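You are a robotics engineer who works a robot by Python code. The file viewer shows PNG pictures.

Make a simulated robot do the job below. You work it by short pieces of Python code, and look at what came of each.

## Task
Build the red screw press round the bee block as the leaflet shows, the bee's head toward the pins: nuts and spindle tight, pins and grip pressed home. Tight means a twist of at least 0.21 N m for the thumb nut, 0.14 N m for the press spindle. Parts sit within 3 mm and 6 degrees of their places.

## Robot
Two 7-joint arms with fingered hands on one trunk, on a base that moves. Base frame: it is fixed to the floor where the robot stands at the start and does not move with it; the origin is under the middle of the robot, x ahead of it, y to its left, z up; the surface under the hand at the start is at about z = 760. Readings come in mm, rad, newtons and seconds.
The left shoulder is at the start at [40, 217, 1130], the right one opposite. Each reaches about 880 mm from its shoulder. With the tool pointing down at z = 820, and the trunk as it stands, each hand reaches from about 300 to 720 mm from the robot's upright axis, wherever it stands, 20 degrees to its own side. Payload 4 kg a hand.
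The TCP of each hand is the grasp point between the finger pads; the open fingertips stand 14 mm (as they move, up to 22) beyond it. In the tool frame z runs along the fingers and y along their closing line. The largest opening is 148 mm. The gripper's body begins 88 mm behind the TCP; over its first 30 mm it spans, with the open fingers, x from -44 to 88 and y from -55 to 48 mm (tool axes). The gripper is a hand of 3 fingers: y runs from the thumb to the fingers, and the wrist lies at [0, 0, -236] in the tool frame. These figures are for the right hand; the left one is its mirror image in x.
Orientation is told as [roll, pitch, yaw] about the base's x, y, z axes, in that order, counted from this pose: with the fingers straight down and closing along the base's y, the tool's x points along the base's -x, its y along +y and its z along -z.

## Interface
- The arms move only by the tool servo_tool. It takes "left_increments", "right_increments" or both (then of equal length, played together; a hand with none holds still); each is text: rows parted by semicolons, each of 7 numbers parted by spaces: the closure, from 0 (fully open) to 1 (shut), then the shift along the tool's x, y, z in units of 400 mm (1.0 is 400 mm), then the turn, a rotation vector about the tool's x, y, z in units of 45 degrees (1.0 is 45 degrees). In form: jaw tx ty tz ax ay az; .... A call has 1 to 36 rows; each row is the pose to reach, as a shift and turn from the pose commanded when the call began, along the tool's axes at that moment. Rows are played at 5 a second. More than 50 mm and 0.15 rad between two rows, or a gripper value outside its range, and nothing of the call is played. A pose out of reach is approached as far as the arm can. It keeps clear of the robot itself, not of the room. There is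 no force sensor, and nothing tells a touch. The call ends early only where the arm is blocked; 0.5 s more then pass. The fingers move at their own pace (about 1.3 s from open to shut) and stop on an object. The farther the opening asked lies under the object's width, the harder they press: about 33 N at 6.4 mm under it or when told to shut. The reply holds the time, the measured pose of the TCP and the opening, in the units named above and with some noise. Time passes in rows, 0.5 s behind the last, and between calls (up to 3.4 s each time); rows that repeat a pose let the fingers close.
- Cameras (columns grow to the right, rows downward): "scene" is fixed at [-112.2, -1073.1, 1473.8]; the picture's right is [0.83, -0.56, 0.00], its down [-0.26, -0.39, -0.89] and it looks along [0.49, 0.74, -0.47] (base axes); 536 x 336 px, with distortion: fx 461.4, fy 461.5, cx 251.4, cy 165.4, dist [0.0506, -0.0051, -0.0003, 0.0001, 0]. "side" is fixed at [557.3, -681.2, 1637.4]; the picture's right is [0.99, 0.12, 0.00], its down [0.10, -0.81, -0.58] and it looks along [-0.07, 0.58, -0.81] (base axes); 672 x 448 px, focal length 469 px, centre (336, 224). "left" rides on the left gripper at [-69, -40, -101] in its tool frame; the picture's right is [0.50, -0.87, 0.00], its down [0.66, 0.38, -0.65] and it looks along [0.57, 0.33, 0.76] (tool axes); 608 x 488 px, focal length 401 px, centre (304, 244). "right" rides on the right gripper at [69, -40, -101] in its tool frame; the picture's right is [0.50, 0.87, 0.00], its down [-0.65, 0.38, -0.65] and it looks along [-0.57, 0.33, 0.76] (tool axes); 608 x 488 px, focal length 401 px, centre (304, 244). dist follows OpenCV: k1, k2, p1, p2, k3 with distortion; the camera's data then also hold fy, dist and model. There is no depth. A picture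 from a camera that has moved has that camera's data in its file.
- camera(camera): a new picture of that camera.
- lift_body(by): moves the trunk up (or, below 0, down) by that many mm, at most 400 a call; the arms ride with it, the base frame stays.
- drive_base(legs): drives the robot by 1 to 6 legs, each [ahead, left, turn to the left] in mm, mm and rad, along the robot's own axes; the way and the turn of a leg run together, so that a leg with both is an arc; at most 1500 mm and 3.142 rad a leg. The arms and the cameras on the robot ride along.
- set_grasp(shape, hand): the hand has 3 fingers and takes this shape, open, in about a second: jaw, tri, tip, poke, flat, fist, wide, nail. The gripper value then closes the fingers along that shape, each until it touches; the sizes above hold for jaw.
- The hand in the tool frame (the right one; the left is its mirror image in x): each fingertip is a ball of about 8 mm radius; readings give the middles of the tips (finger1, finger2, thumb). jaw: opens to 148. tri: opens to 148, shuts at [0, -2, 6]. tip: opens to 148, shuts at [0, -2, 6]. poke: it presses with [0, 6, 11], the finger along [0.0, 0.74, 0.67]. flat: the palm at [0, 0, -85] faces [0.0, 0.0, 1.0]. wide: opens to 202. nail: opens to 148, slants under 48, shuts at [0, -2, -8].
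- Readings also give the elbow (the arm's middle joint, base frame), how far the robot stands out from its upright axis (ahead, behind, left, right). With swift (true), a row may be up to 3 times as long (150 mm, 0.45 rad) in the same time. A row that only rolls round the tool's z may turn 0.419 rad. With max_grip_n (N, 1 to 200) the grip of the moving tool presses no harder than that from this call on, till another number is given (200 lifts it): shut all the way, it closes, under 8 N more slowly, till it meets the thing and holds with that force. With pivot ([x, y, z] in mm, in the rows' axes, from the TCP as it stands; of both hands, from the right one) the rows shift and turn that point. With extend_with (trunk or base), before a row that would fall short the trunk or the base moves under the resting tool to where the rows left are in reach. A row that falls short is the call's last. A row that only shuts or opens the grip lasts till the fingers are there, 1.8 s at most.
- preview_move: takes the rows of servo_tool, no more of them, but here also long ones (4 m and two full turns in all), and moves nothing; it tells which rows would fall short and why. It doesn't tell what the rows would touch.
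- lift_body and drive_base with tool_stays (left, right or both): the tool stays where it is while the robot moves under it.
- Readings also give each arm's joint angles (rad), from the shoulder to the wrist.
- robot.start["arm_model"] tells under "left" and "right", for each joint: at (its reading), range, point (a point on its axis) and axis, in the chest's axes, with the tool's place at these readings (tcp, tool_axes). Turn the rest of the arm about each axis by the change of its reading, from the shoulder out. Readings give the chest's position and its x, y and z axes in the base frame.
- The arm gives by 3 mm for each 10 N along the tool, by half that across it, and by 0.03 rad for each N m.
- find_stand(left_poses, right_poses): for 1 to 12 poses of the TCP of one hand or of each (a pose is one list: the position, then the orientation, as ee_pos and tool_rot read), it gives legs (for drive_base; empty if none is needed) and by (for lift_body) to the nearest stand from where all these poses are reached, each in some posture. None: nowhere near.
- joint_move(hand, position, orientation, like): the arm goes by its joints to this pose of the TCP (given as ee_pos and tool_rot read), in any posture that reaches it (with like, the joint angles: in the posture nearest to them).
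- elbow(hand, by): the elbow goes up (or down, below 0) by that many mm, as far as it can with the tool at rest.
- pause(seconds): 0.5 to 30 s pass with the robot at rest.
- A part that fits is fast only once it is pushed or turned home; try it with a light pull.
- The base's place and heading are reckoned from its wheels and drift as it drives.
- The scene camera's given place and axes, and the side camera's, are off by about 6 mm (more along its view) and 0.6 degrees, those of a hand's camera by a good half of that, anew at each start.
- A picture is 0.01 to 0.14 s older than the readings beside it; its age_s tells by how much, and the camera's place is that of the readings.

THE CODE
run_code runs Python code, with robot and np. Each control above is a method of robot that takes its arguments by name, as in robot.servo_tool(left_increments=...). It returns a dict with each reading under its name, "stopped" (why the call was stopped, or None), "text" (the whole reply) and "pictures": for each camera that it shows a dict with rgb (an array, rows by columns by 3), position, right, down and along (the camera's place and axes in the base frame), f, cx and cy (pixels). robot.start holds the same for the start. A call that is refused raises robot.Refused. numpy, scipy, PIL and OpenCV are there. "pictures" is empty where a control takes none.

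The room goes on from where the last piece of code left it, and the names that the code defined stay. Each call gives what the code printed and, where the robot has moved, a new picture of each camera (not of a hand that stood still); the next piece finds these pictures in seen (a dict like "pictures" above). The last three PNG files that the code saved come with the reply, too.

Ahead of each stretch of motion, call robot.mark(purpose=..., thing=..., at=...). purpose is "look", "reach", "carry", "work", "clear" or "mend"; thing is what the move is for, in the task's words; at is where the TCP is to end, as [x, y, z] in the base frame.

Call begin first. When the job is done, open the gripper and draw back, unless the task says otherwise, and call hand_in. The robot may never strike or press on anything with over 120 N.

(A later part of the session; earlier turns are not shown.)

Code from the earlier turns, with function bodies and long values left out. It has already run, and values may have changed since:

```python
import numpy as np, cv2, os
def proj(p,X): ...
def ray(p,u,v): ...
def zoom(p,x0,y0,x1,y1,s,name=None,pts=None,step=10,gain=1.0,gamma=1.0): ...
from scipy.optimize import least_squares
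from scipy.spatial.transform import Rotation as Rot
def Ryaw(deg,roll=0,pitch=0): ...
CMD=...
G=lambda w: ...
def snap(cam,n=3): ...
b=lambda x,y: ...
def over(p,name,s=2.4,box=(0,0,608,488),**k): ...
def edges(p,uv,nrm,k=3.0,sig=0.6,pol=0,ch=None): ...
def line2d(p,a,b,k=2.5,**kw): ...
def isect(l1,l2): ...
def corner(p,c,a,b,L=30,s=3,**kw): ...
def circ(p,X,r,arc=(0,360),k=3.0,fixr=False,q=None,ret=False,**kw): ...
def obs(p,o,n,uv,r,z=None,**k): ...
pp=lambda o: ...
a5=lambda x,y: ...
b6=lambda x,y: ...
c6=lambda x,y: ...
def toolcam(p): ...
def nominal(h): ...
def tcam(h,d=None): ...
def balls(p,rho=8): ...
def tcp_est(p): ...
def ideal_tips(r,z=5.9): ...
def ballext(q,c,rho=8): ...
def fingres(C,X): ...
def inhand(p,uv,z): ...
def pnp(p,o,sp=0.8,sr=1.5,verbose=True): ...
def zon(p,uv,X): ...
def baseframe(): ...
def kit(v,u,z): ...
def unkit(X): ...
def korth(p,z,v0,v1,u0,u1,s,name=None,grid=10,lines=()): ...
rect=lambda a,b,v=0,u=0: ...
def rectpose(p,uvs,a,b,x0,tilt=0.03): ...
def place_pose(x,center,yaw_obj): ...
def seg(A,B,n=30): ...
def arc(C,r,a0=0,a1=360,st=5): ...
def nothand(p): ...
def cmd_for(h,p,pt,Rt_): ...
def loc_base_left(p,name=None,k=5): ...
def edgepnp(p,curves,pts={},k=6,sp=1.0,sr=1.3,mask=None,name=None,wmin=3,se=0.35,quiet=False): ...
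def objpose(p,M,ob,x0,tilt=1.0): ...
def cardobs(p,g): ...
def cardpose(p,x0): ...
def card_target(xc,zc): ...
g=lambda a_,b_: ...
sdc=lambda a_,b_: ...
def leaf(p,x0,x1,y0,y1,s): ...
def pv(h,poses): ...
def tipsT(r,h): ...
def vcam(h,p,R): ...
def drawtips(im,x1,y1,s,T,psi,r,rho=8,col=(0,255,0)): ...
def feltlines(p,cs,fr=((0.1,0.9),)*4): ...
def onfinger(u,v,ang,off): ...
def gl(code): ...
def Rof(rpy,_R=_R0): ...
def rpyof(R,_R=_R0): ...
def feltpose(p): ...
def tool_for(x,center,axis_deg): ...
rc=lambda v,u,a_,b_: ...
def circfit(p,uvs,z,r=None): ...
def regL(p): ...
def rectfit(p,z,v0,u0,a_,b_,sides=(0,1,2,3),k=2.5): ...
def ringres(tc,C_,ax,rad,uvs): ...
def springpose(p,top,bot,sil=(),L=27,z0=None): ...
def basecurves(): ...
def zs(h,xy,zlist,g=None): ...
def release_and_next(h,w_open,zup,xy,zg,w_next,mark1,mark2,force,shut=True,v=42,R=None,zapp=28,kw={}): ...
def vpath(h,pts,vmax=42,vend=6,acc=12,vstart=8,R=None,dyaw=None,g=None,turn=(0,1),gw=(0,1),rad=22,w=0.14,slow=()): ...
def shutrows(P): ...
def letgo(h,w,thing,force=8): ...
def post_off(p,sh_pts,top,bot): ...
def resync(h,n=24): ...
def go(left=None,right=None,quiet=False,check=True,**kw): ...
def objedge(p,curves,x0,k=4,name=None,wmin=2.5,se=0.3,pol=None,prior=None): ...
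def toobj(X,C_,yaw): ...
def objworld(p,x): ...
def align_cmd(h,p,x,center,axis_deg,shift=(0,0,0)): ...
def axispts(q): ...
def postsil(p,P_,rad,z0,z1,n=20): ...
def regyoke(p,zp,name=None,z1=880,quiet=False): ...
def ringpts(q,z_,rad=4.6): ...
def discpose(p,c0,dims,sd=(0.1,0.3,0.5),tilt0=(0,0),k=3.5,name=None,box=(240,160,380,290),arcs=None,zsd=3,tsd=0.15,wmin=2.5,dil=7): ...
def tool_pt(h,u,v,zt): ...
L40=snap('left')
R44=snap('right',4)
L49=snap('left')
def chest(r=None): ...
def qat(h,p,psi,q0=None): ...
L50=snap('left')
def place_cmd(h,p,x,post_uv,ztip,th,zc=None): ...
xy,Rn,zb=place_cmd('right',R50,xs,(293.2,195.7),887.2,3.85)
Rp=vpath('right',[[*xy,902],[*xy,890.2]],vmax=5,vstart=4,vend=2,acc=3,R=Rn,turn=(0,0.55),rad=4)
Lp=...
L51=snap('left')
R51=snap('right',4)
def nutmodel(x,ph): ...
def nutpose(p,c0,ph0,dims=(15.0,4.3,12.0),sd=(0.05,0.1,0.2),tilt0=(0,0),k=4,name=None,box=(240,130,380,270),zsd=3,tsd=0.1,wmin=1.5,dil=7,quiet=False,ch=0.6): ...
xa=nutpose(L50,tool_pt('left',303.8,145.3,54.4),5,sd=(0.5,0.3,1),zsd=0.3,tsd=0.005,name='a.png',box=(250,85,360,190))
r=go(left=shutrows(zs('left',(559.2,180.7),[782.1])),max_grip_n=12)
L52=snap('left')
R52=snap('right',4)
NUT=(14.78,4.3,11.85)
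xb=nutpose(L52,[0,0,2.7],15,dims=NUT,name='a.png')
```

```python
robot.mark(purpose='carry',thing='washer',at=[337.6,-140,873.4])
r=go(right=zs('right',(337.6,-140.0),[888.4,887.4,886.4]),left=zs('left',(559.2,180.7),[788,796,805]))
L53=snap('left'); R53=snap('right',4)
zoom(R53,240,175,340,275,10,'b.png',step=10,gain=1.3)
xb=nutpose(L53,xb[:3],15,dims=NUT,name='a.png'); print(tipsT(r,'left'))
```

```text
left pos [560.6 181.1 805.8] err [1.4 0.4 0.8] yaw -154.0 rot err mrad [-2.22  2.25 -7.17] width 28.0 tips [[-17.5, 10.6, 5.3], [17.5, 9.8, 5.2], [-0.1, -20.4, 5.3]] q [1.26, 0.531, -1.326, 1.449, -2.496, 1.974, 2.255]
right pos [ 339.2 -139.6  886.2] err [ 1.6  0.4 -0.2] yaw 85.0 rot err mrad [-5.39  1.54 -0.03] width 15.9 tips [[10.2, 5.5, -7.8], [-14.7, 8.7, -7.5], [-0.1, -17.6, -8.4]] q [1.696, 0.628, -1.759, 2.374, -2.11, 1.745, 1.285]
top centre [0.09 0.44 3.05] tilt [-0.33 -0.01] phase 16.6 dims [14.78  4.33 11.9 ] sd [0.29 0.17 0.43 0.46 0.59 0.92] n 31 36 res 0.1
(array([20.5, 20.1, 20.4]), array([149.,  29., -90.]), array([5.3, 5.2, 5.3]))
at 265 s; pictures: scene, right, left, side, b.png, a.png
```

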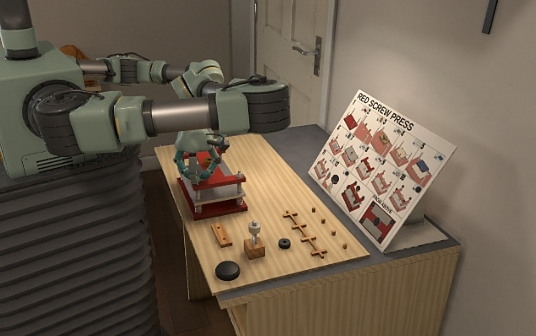

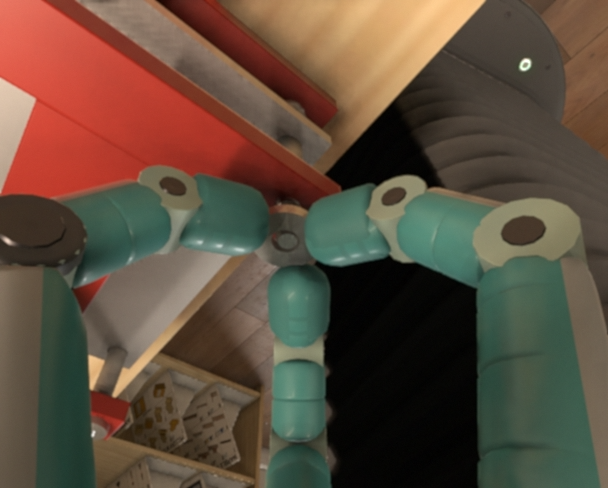

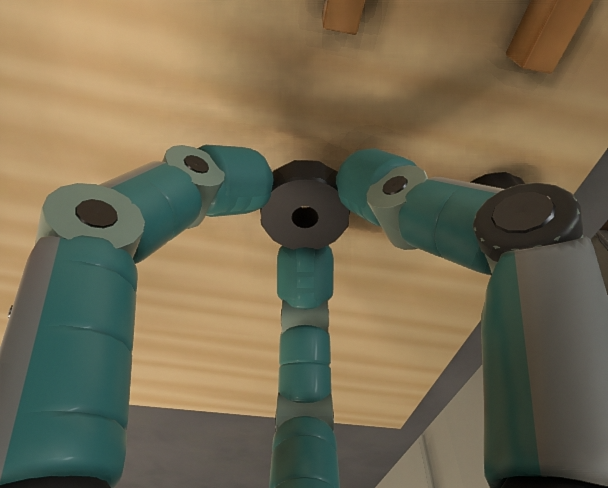

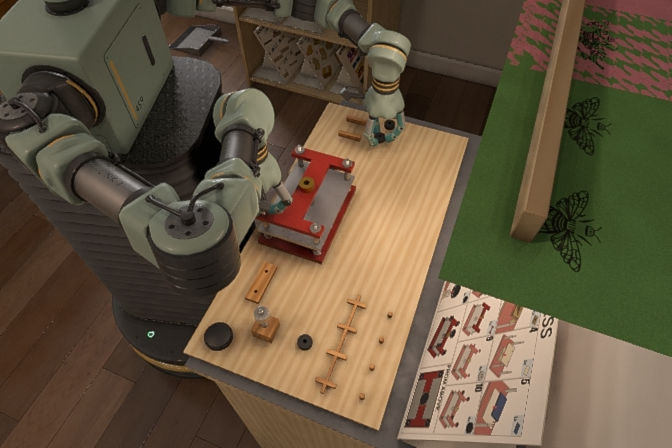

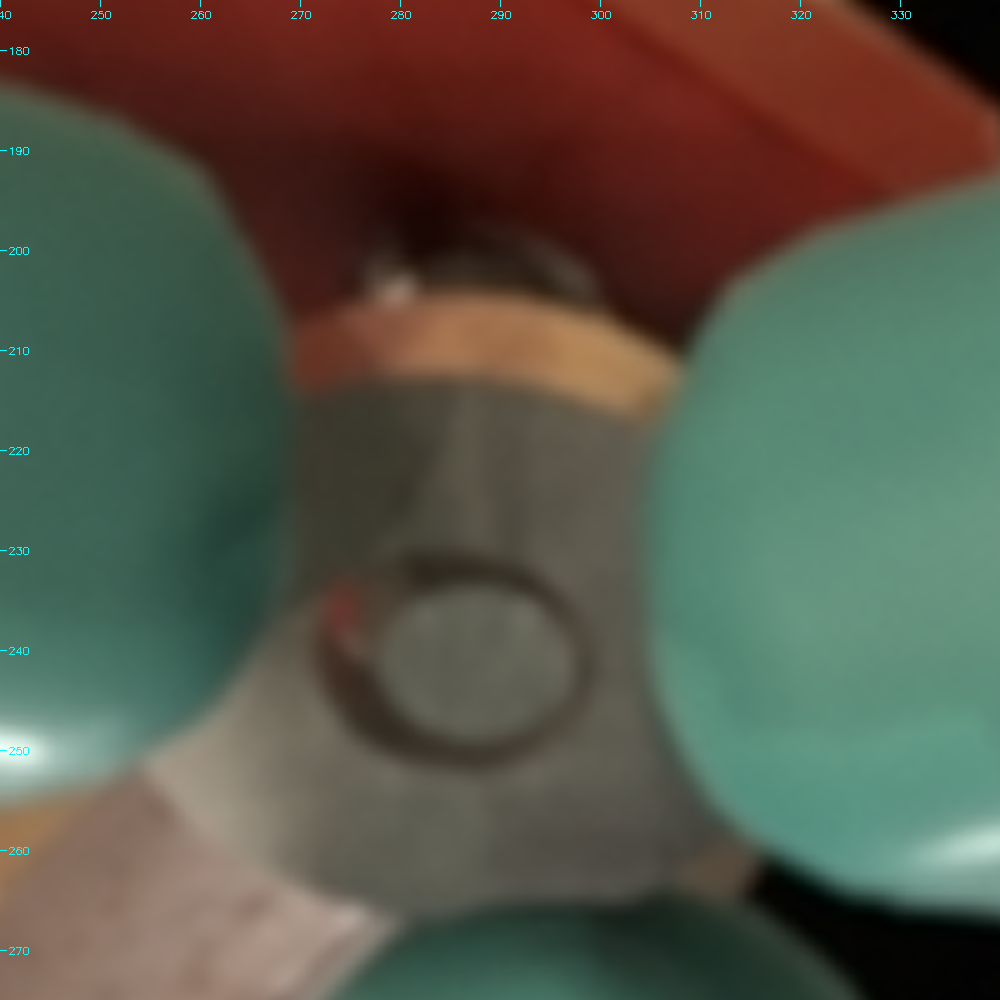

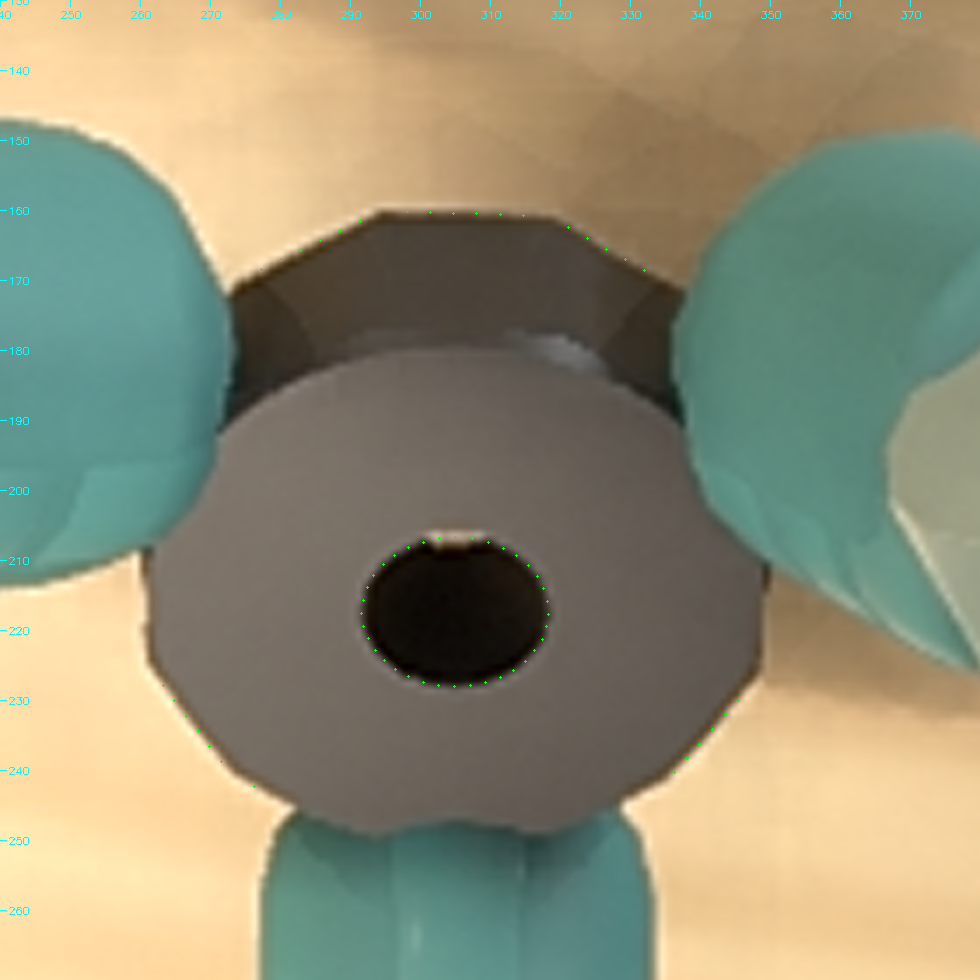

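```python
r=go(right=zs('right',(337.3,-140.15),[884,881,877.5,875,873.7]),quiet=True)
r=letgo('right',32,'washer',force=5)
R54=snap('right',4); zoom(R54,230,170,350,290,8,'c.png',step=10,gain=1.3)
robot.mark(purpose='carry',thing='thumb nut',at=[384,40.8,903])
Lp=vpath('left',[[559.2,180.7,850],[440,85,928],[384,40.8,928],[384,40.8,918]],vmax=32,vstart=10,vend=4,acc=8,dyaw=-10,rad=24)
Rp=vpath('right',[[337.3,-140.15,915],[400,-262,912],[457,-361.5,885],[457,-361.5,880]],vmax=22,vstart=8,vend=5,acc=8,R=Ryaw(200),turn=(0.08,1),g=0.0,gw=(0.3,0.9),rad=24)
print(len(Lp),len(Rp)); pv('right',Rp)
```

```text
12 17
every row is in reach
right fingertips at the last pose, as now bent (base frame): [[481.0, -365.0, 888.0], [441.0, -380.0, 888.0], [449.0, -339.0, 888.0]]
at 268 s; pictures: scene, right, side, c.png
```

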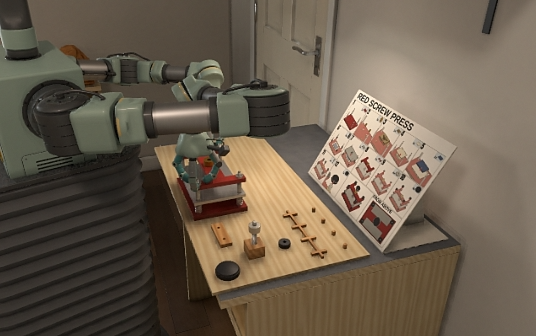

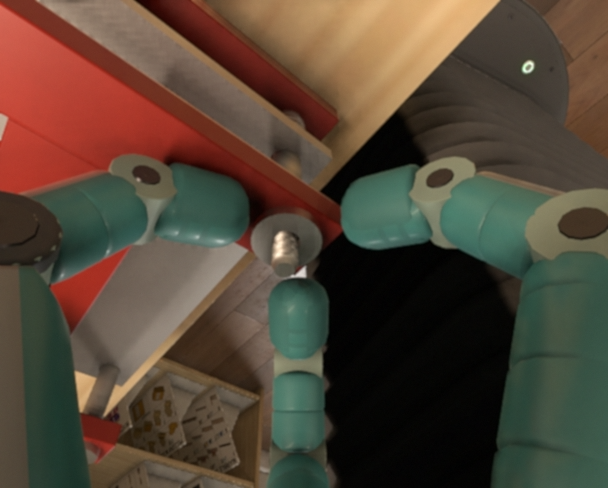

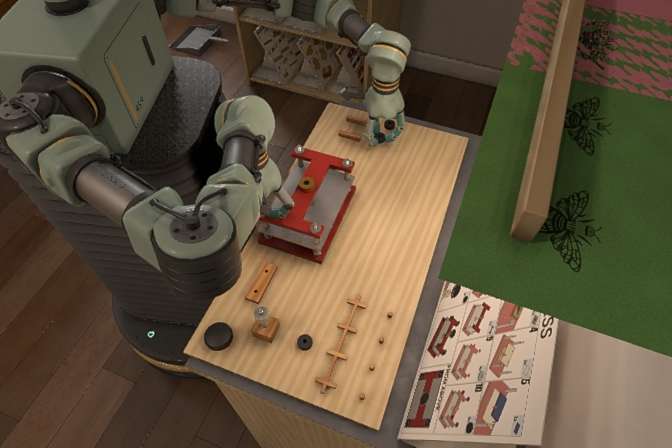

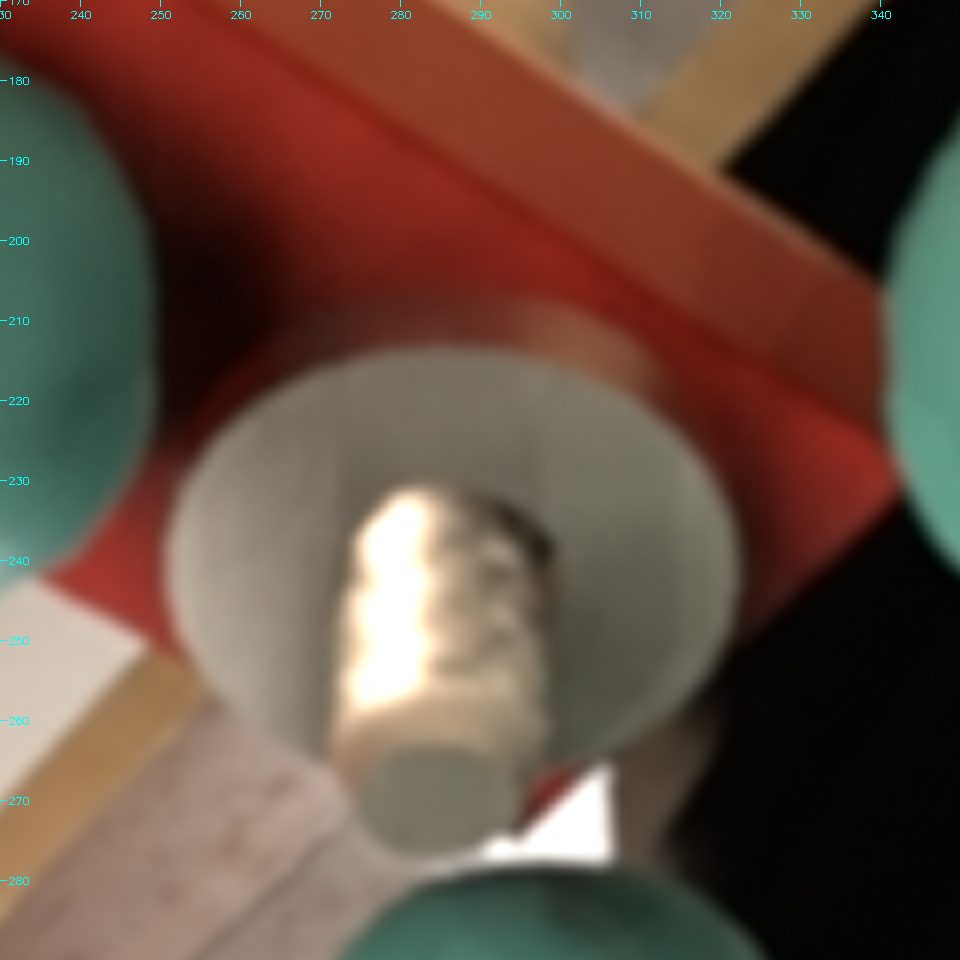

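```python
Rp=vpath('right',[[337.3,-140.15,915],[400,-262,915],[457,-361.5,892],[457,-361.5,838]],vmax=26,vstart=8,vend=5,acc=8,R=Ryaw(200),turn=(0.08,0.84),g=0.0,gw=(0.3,0.8),rad=24)
print(len(Rp))
r=go(left=Lp,right=Rp)
robot.mark(purpose='reach',thing='thumb nut',at=[457,-362,784])
r=robot.set_grasp(shape='tri',hand='right'); LAST=r; CMD['right']['g']=0.0
L55=snap('left',4); R55=snap('right',4)
zoom(L55,0,0,608,488,2,'a.png',step=40); zoom(L55,240,90,380,260,6,'b.png',step=10,gain=1.3); zoom(R55,0,0,608,488,2,'c.png',step=40)
xb=nutpose(L55,xb[:3],15,dims=NUT)
```

```text
20
left pos [384.9  40.7 918.9] err [ 0.9 -0.1  0.9] yaw -163.8 rot err mrad [-0.56  1.92 -3.64] width 27.4 tips [[-18.1, 9.9, 5.5], [17.5, 9.8, 5.2], [-0.1, -20.4, 5.3]] q [1.398, 0.342, -1.293, 2.087, -2.47, 2.33, 2.71]
right pos [ 456.8 -362.8  840.1] err [-0.2 -1.3  2.1] yaw -159.9 rot err mrad [-0.34  0.94  1.53] width 147.5 tips [[70.3, 40.6, 5.6], [-71.2, 40.5, 5.4], [0.5, -82.0, 5.9]] q [1.852, 1.037, -2.161, 1.854, -1.936, 1.417, -1.557]
top centre [0.11 0.25 3.21] tilt [-0.46 -0.79] phase 16.6 dims [14.78  4.31 11.88] sd [0.29 0.17 0.43 0.46 0.53 0.85] n 33 36 res 0.1
at 274 s; pictures: scene, right, left, side, a.png, b.png, c.png
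```

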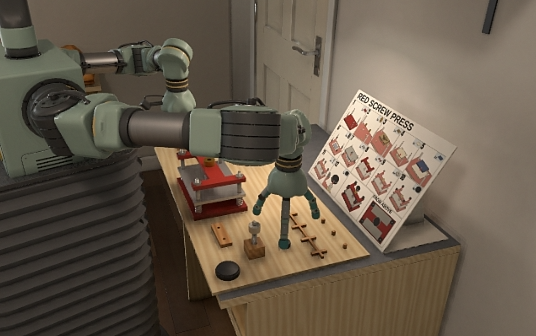

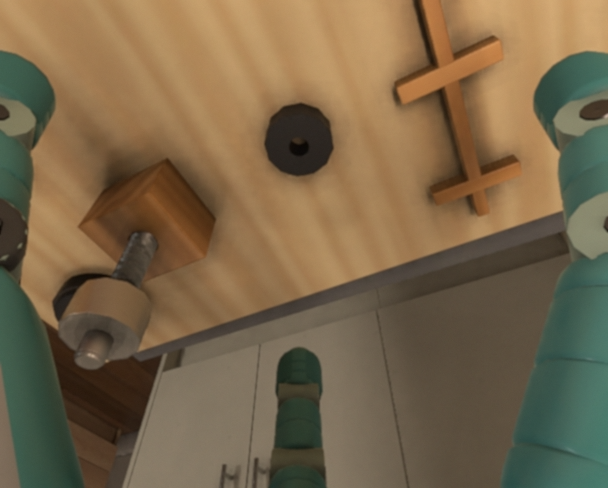

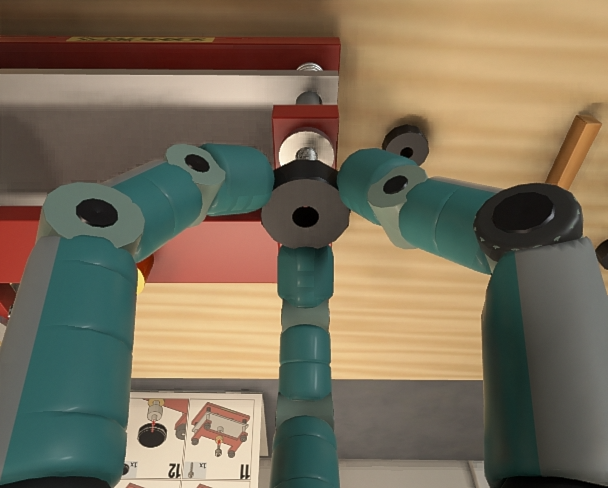

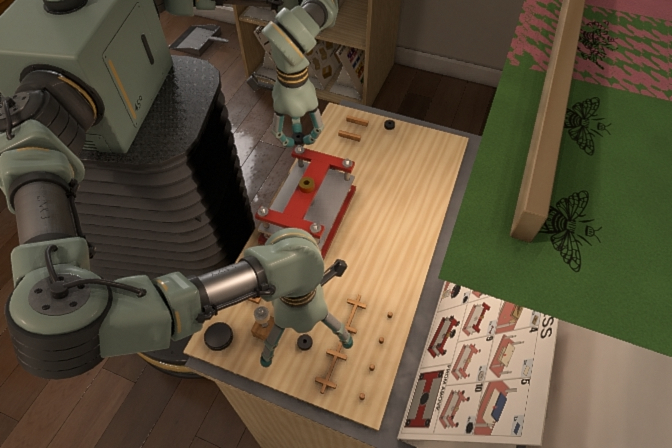

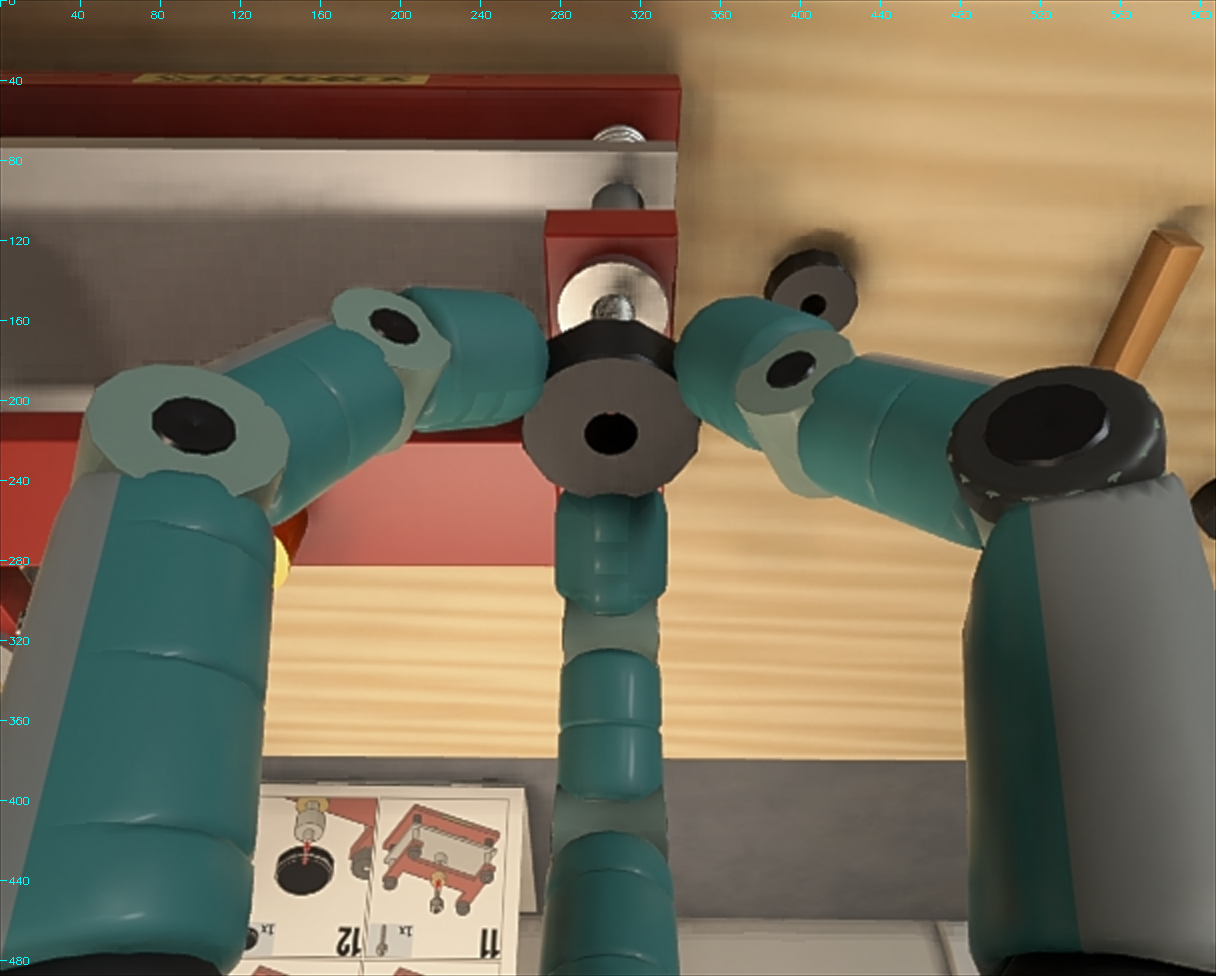

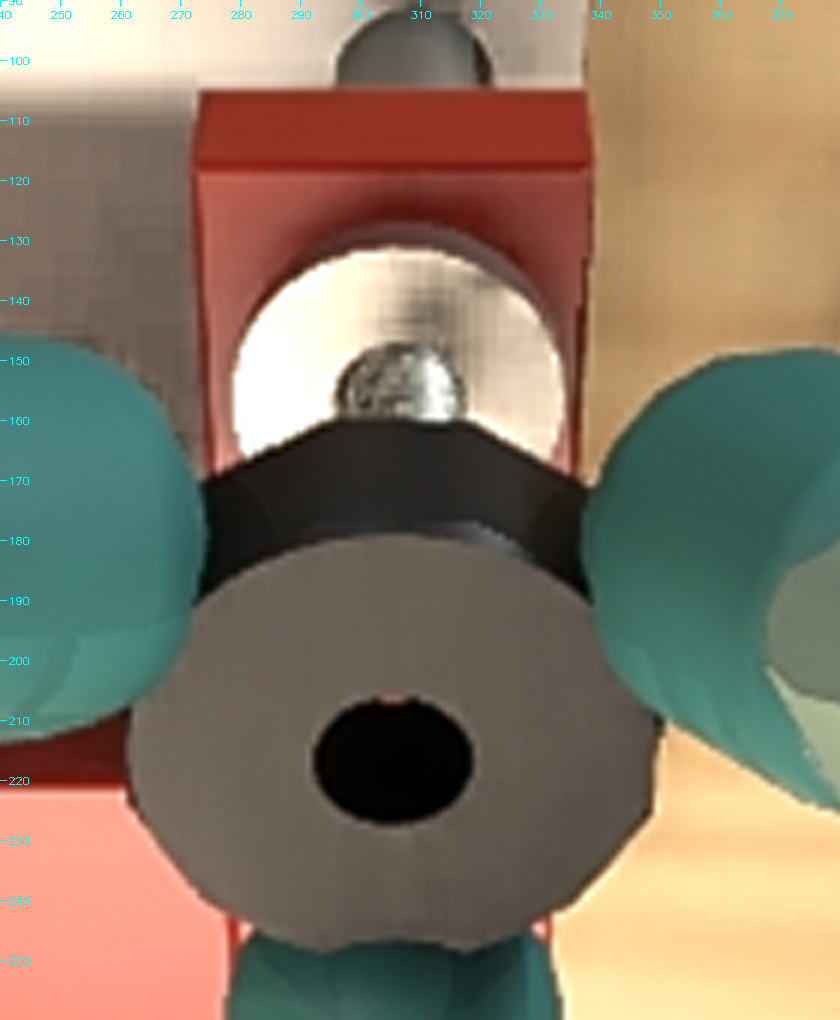

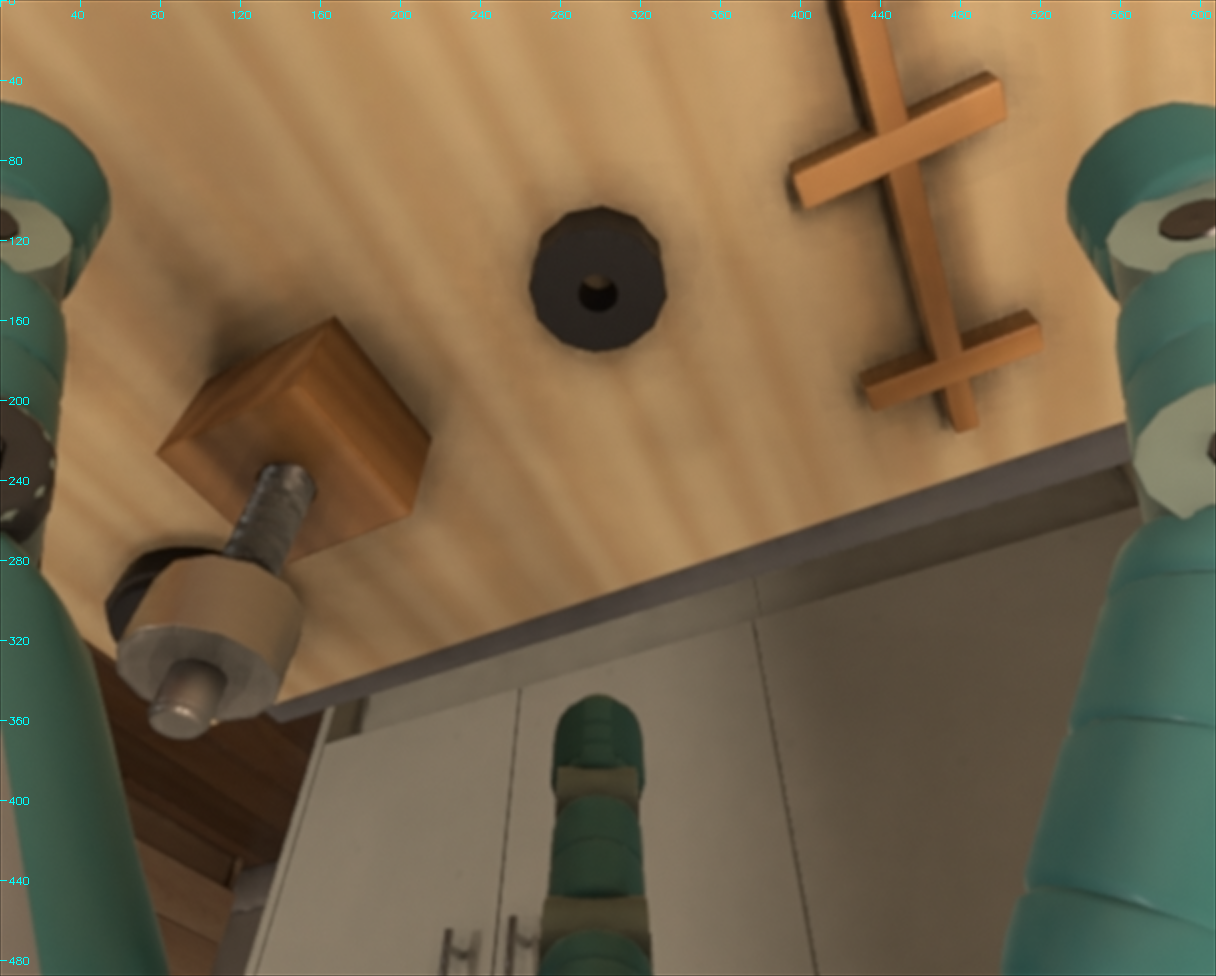

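```python
xw=discpose(L55,tool_pt('left',306.5,156,43.5),(11.0,4.42,3.9),sd=(0.1,0.1,0.05),tsd=0.003,zsd=0.5,k=3,arcs=[(0,0,-105,105),(1,0,-90,90)],name='a.png',box=(260,110,350,180))
print('post u',tool_pt('left',306.7,156,43.5))
xr=nutpose(R55,tool_pt('right',299,146.5,58.5),0,dims=NUT,tsd=0.005,zsd=0.7,name='b.png',box=(250,90,350,190))
# washer against post in the earlier pictures
for nm,p,h,uv in (('NL',L49,'left',(304.9,247.5)),('FL',L40,'left',(310.2,250.3)),('FR',R44,'right',(289.7,239.4)),('NR',R54,'right',(284.5,270.0))):
    c0={'NL':tool_pt('left',307,222,-2),'FL':[-.44,-1.88,-2.3],'FR':tool_pt('right',289.3,214.5,9),'NR':tool_pt('right',286.5,241.5,-1.5)}[nm]
    R_=p['cmd']['R']; t0=R_.T@np.array([0,0,-1.]); 
    x=discpose(p,c0,(10.95,4.42,3.9),sd=(0.05,0.1,0.05),tsd=0.003,tilt0=(-t0[1],t0[0]),k=3,arcs=[(0,0,-140,140)],zsd=0.7)
    tc=tcam(h); d=R_@ray(tc,*uv); o=R_@tc['position']; W=R_@x[:3]; P=o+d*((W[2]+12)-o[2])/d[2]; print(nm,'post - washer',P-W)
```

```text
top centre [ 0.61  0.24 43.5 ] tilt deg [0.01 0.01] dims [11.04  4.31  3.9 ] sd [0.22 0.13 0.47 0.17 0.17 0.05 0.05 0.05] [(0, 52, 0.12), (1, 20, 0.23)]
post u [ 0.24 -0.16 43.5 ]
top centre [-0.18  0.48 59.93] tilt [-0.13  0.05] phase 3.8 dims [14.72  4.26 11.55] sd [0.21 0.12 0.45 0.24 0.24 0.78] n 60 36 res 0.11
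top centre [-1.12 -1.   -2.28] tilt deg [0.03 0.04] dims [10.96  4.42  3.9 ] sd [0.28 0.16 0.41 0.16 0.16 0.04 0.1  0.05] [(0, 70, 0.09)]
NL post - washer [-0.4   0.83 12.  ]
top centre [-0.48 -1.91 -2.37] tilt deg [0.02 0.05] dims [10.95  4.42  3.9 ] sd [0.28 0.16 0.42 0.16 0.17 0.04 0.1  0.05] [(0, 69, 0.11)]
FL post - washer [-0.32 -0.07 12.  ]
top centre [ 0.47 -3.2   7.46] tilt deg [-0.02 -0.05] dims [11.02  4.42  3.9 ] sd [0.29 0.16 0.45 0.16 0.17 0.04 0.1  0.05] [(0, 55, 0.11)]
FR post - washer [-0.61 -0.03 12.  ]
top centre [-1.79 -2.43 -3.07] tilt deg [ 0.36 -1.78] dims [11.02  4.42  3.9 ] sd [0.31 0.15 0.4  0.16 0.16 0.04 0.1  0.05] [(0, 69, 0.14)]
NR post - washer [ 0.31  0.53 12.  ]
at 274 s; pictures: a.png, b.png
```

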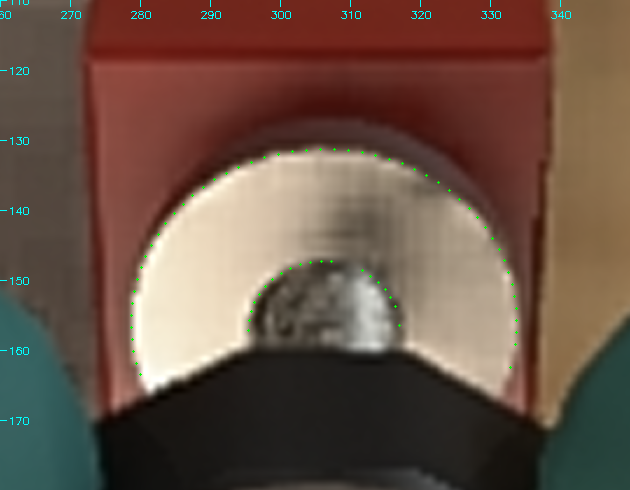

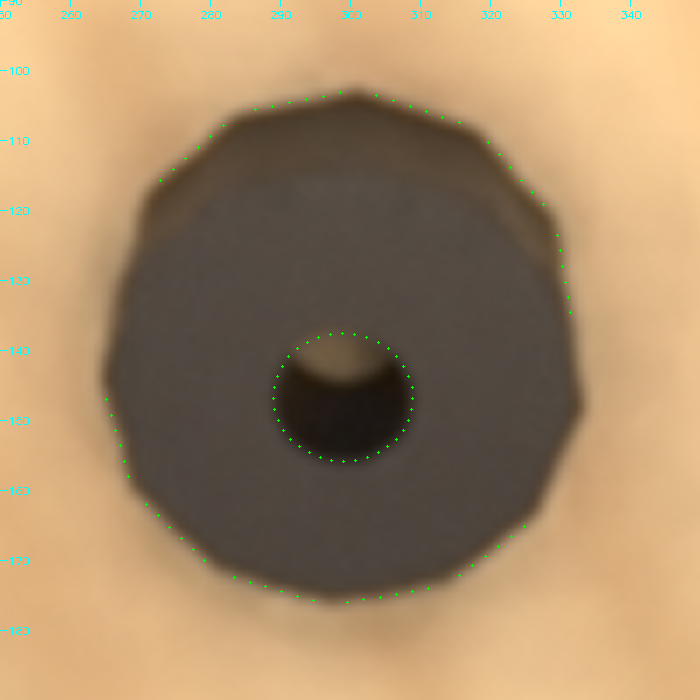

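```python
Lp=zs('left',(384.2,41.3),[915,910.5,906.5,903.8,902.7])
Rp=vpath('right',[[457.1,-361.9,820],[457.1,-361.9,783.8]],vmax=8,vstart=4,vend=3,acc=4,dyaw=11.2,turn=(0,0.6),g=G(42),gw=(0,0.3),rad=8)
print(len(Rp))
r=go(left=Lp,right=Rp)
L56=snap('left',4); R56=snap('right',4)
xb=nutpose(L56,xb[:3],15,dims=NUT)
xw=discpose(L56,tool_pt('left',305.5,176,28.2),(11.0,4.42,3.9),sd=(0.03,0.1,0.05),tsd=0.003,zsd=0.3,k=3,arcs=[(0,0,-55,55)],name='a.png',box=(250,110,360,200))
xr=nutpose(R56,[0,0,4],15,dims=NUT,tsd=0.005,name='b.png',box=(230,140,370,280),k=6)
print(tipsT(r,'right'))
```

```text
8
left pos [384.4  42.3 903.1] err [0.2 1.  0.4] yaw -163.8 rot err mrad [-0.56  1.92 -3.64] width 27.7 tips [[-18.1, 9.9, 5.5], [16.6, 9.5, 4.9], [-0.1, -20.4, 5.3]] q [1.368, 0.349, -1.312, 2.089, -2.494, 2.307, 2.714]
right pos [ 456.3 -363.   784.3] err [-0.8 -1.1  0.5] yaw -148.9 rot err mrad [-1.71 -1.04 -0.95] width 40.8 tips [[24.1, 14.0, 6.7], [-23.9, 14.4, 5.4], [0.0, -29.1, 6.5]] q [1.723, 1.007, -2.175, 1.806, -1.965, 1.281, -1.689]
top centre [-0.16  0.1   2.68] tilt [-0.76 -0.5 ] phase 16.2 dims [14.79  4.3  11.77] sd [0.29 0.17 0.43 0.46 0.58 0.88] n 31 36 res 0.1
top centre [-0.31  1.3  28.18] tilt deg [ 0.01 -0.01] dims [11.    4.42  3.9 ] sd [0.14 0.1  0.3  0.17 0.17 0.03 0.1  0.05] [(0, 25, 0.24)]
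top centre [-0.33 -1.1   4.75] tilt [0.12 0.18] phase 12.9 dims [14.78  4.28 11.93] sd [0.27 0.14 0.39 0.21 0.21 0.69] n 59 36 res 0.1
(array([27.9, 27.9, 29.1]), array([ 30., 149., -90.]), array([6.7, 5.4, 6.5]))
at 277 s; pictures: scene, right, left, side, a.png, b.png
```

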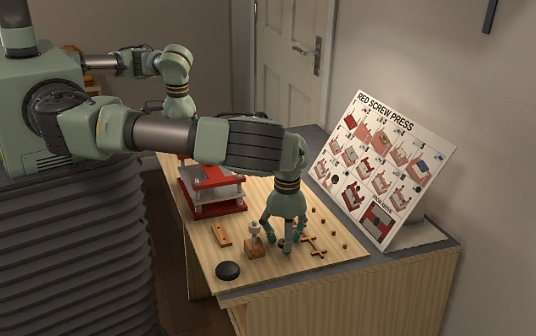

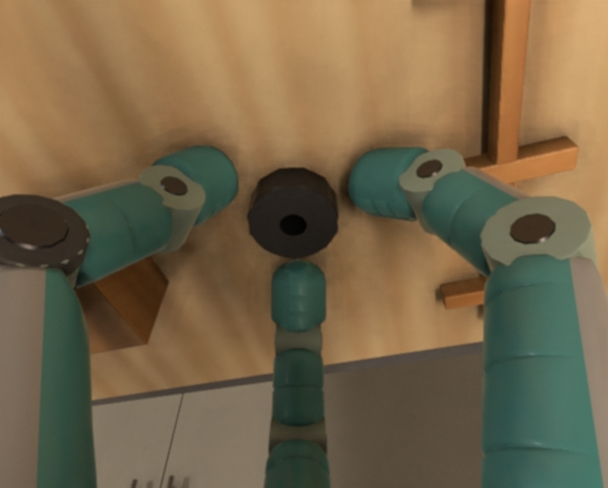

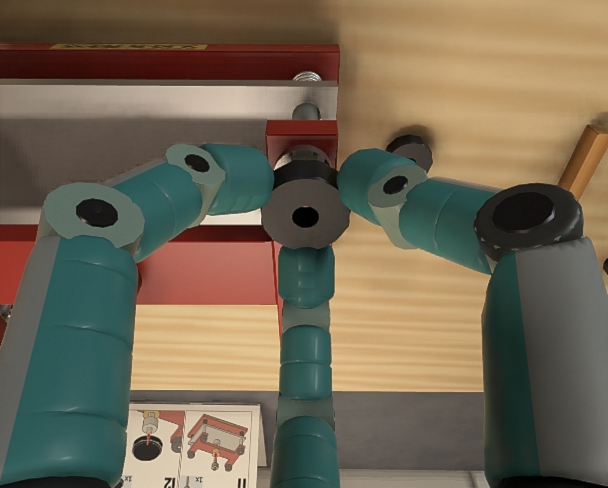

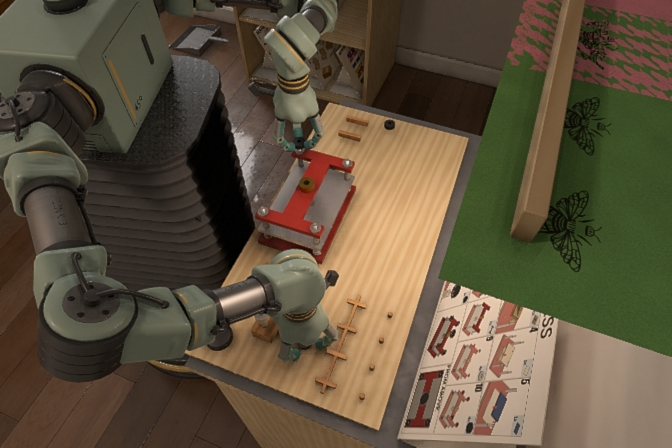

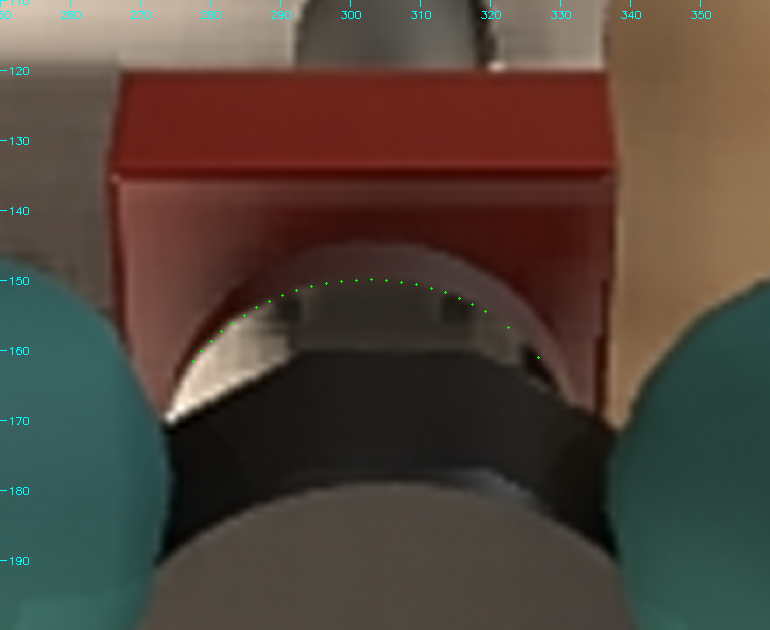

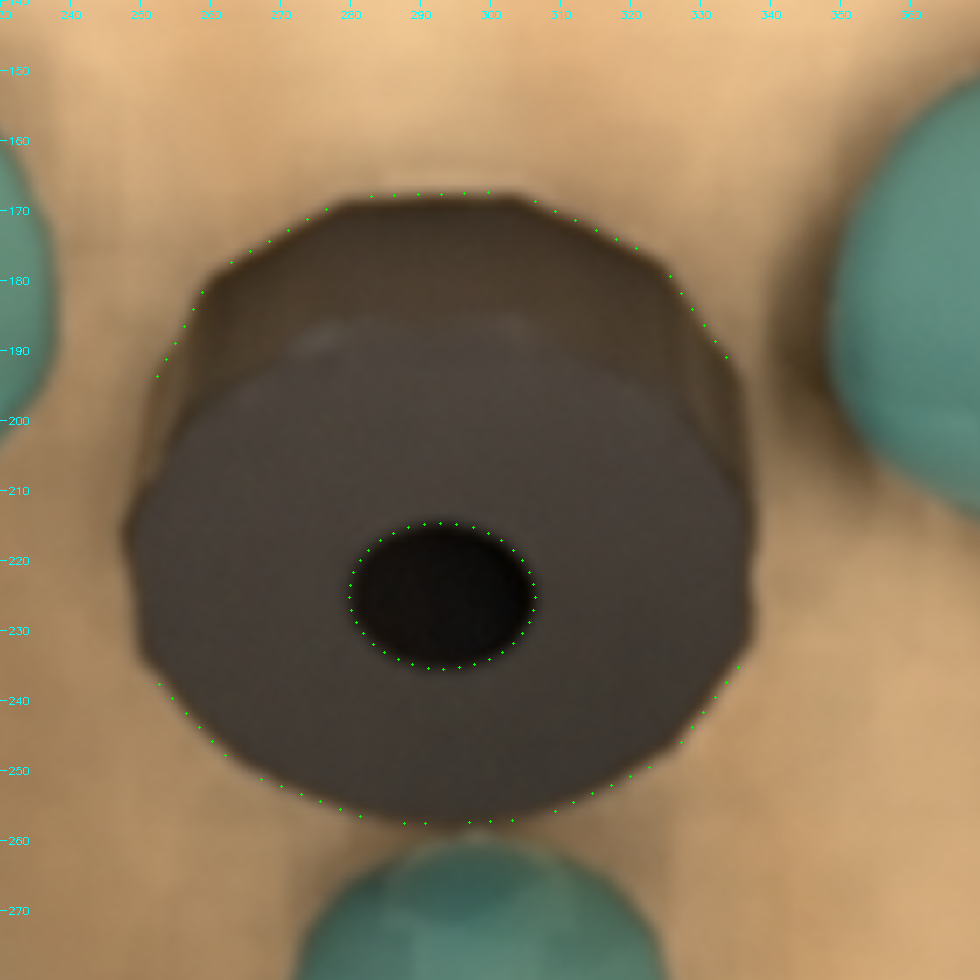

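```python
robot.mark(purpose='reach',thing='thumb nut',at=[456.8,-361.1,783.3])
r=go(right=shutrows(zs('right',(456.8,-361.1),[783.3])),max_grip_n=12)
robot.mark(purpose='carry',thing='thumb nut',at=[383.9,40.7,899])
r=go(left=zs('left',(383.9,40.7),[902.3,901.3,900.2,899.2]),max_grip_n=12)
L57=snap('left',4); R57=snap('right',4)
xb=nutpose(L57,xb[:3],15,dims=NUT,name='c.png')
xw=discpose(L57,tool_pt('left',305,180,25.5),(11.0,4.42,3.9),sd=(0.03,0.1,0.05),tsd=0.003,zsd=0.3,k=3,arcs=[(0,0,-50,50)],name='a.png',box=(250,110,360,200))
xr=nutpose(R57,[0,-0.5,4],15,dims=NUT,name='b.png',box=(230,140,370,280),k=4)
```

```text
right pos [ 458.2 -361.1  784.9] err [1.4 0.  1.6] yaw -148.7 rot err mrad [0.   0.   1.05] width 21.7 tips [[19.0, 11.3, 6.7], [-18.1, 10.6, 7.3], [0.6, -20.8, 6.9]] q [1.723, 1.005, -2.173, 1.805, -1.963, 1.283, -1.689]
left pos [385.2  41.1 900.3] err [1.3 0.4 1.1] yaw -163.8 rot err mrad [-0.56  1.92 -3.64] width 27.7 tips [[-18.1, 9.9, 5.5], [16.9, 10.0, 5.2], [-0.1, -20.4, 5.3]] q [1.361, 0.347, -1.316, 2.089, -2.499, 2.302, 2.717]
top centre [-0.09  0.18  2.74] tilt [-0.51 -0.25] phase 16.1 dims [14.78  4.31 11.81] sd [0.29 0.17 0.44 0.45 0.57 0.87] n 31 36 res 0.08
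top centre [ 0.83  0.6  25.52] tilt deg [-0.01  0.  ] dims [11.    4.42  3.9 ] sd [0.15 0.1  0.3  0.17 0.17 0.03 0.1  0.05] [(0, 20, 0.18)]
top centre [-0.36  1.34  4.36] tilt [0.38 0.23] phase 14.4 dims [14.77  4.31 11.94] sd [0.3  0.17 0.43 0.46 0.59 0.92] n 30 36 res 0.07
at 279 s; pictures: scene, right, left, side, c.png, a.png, b.png
```

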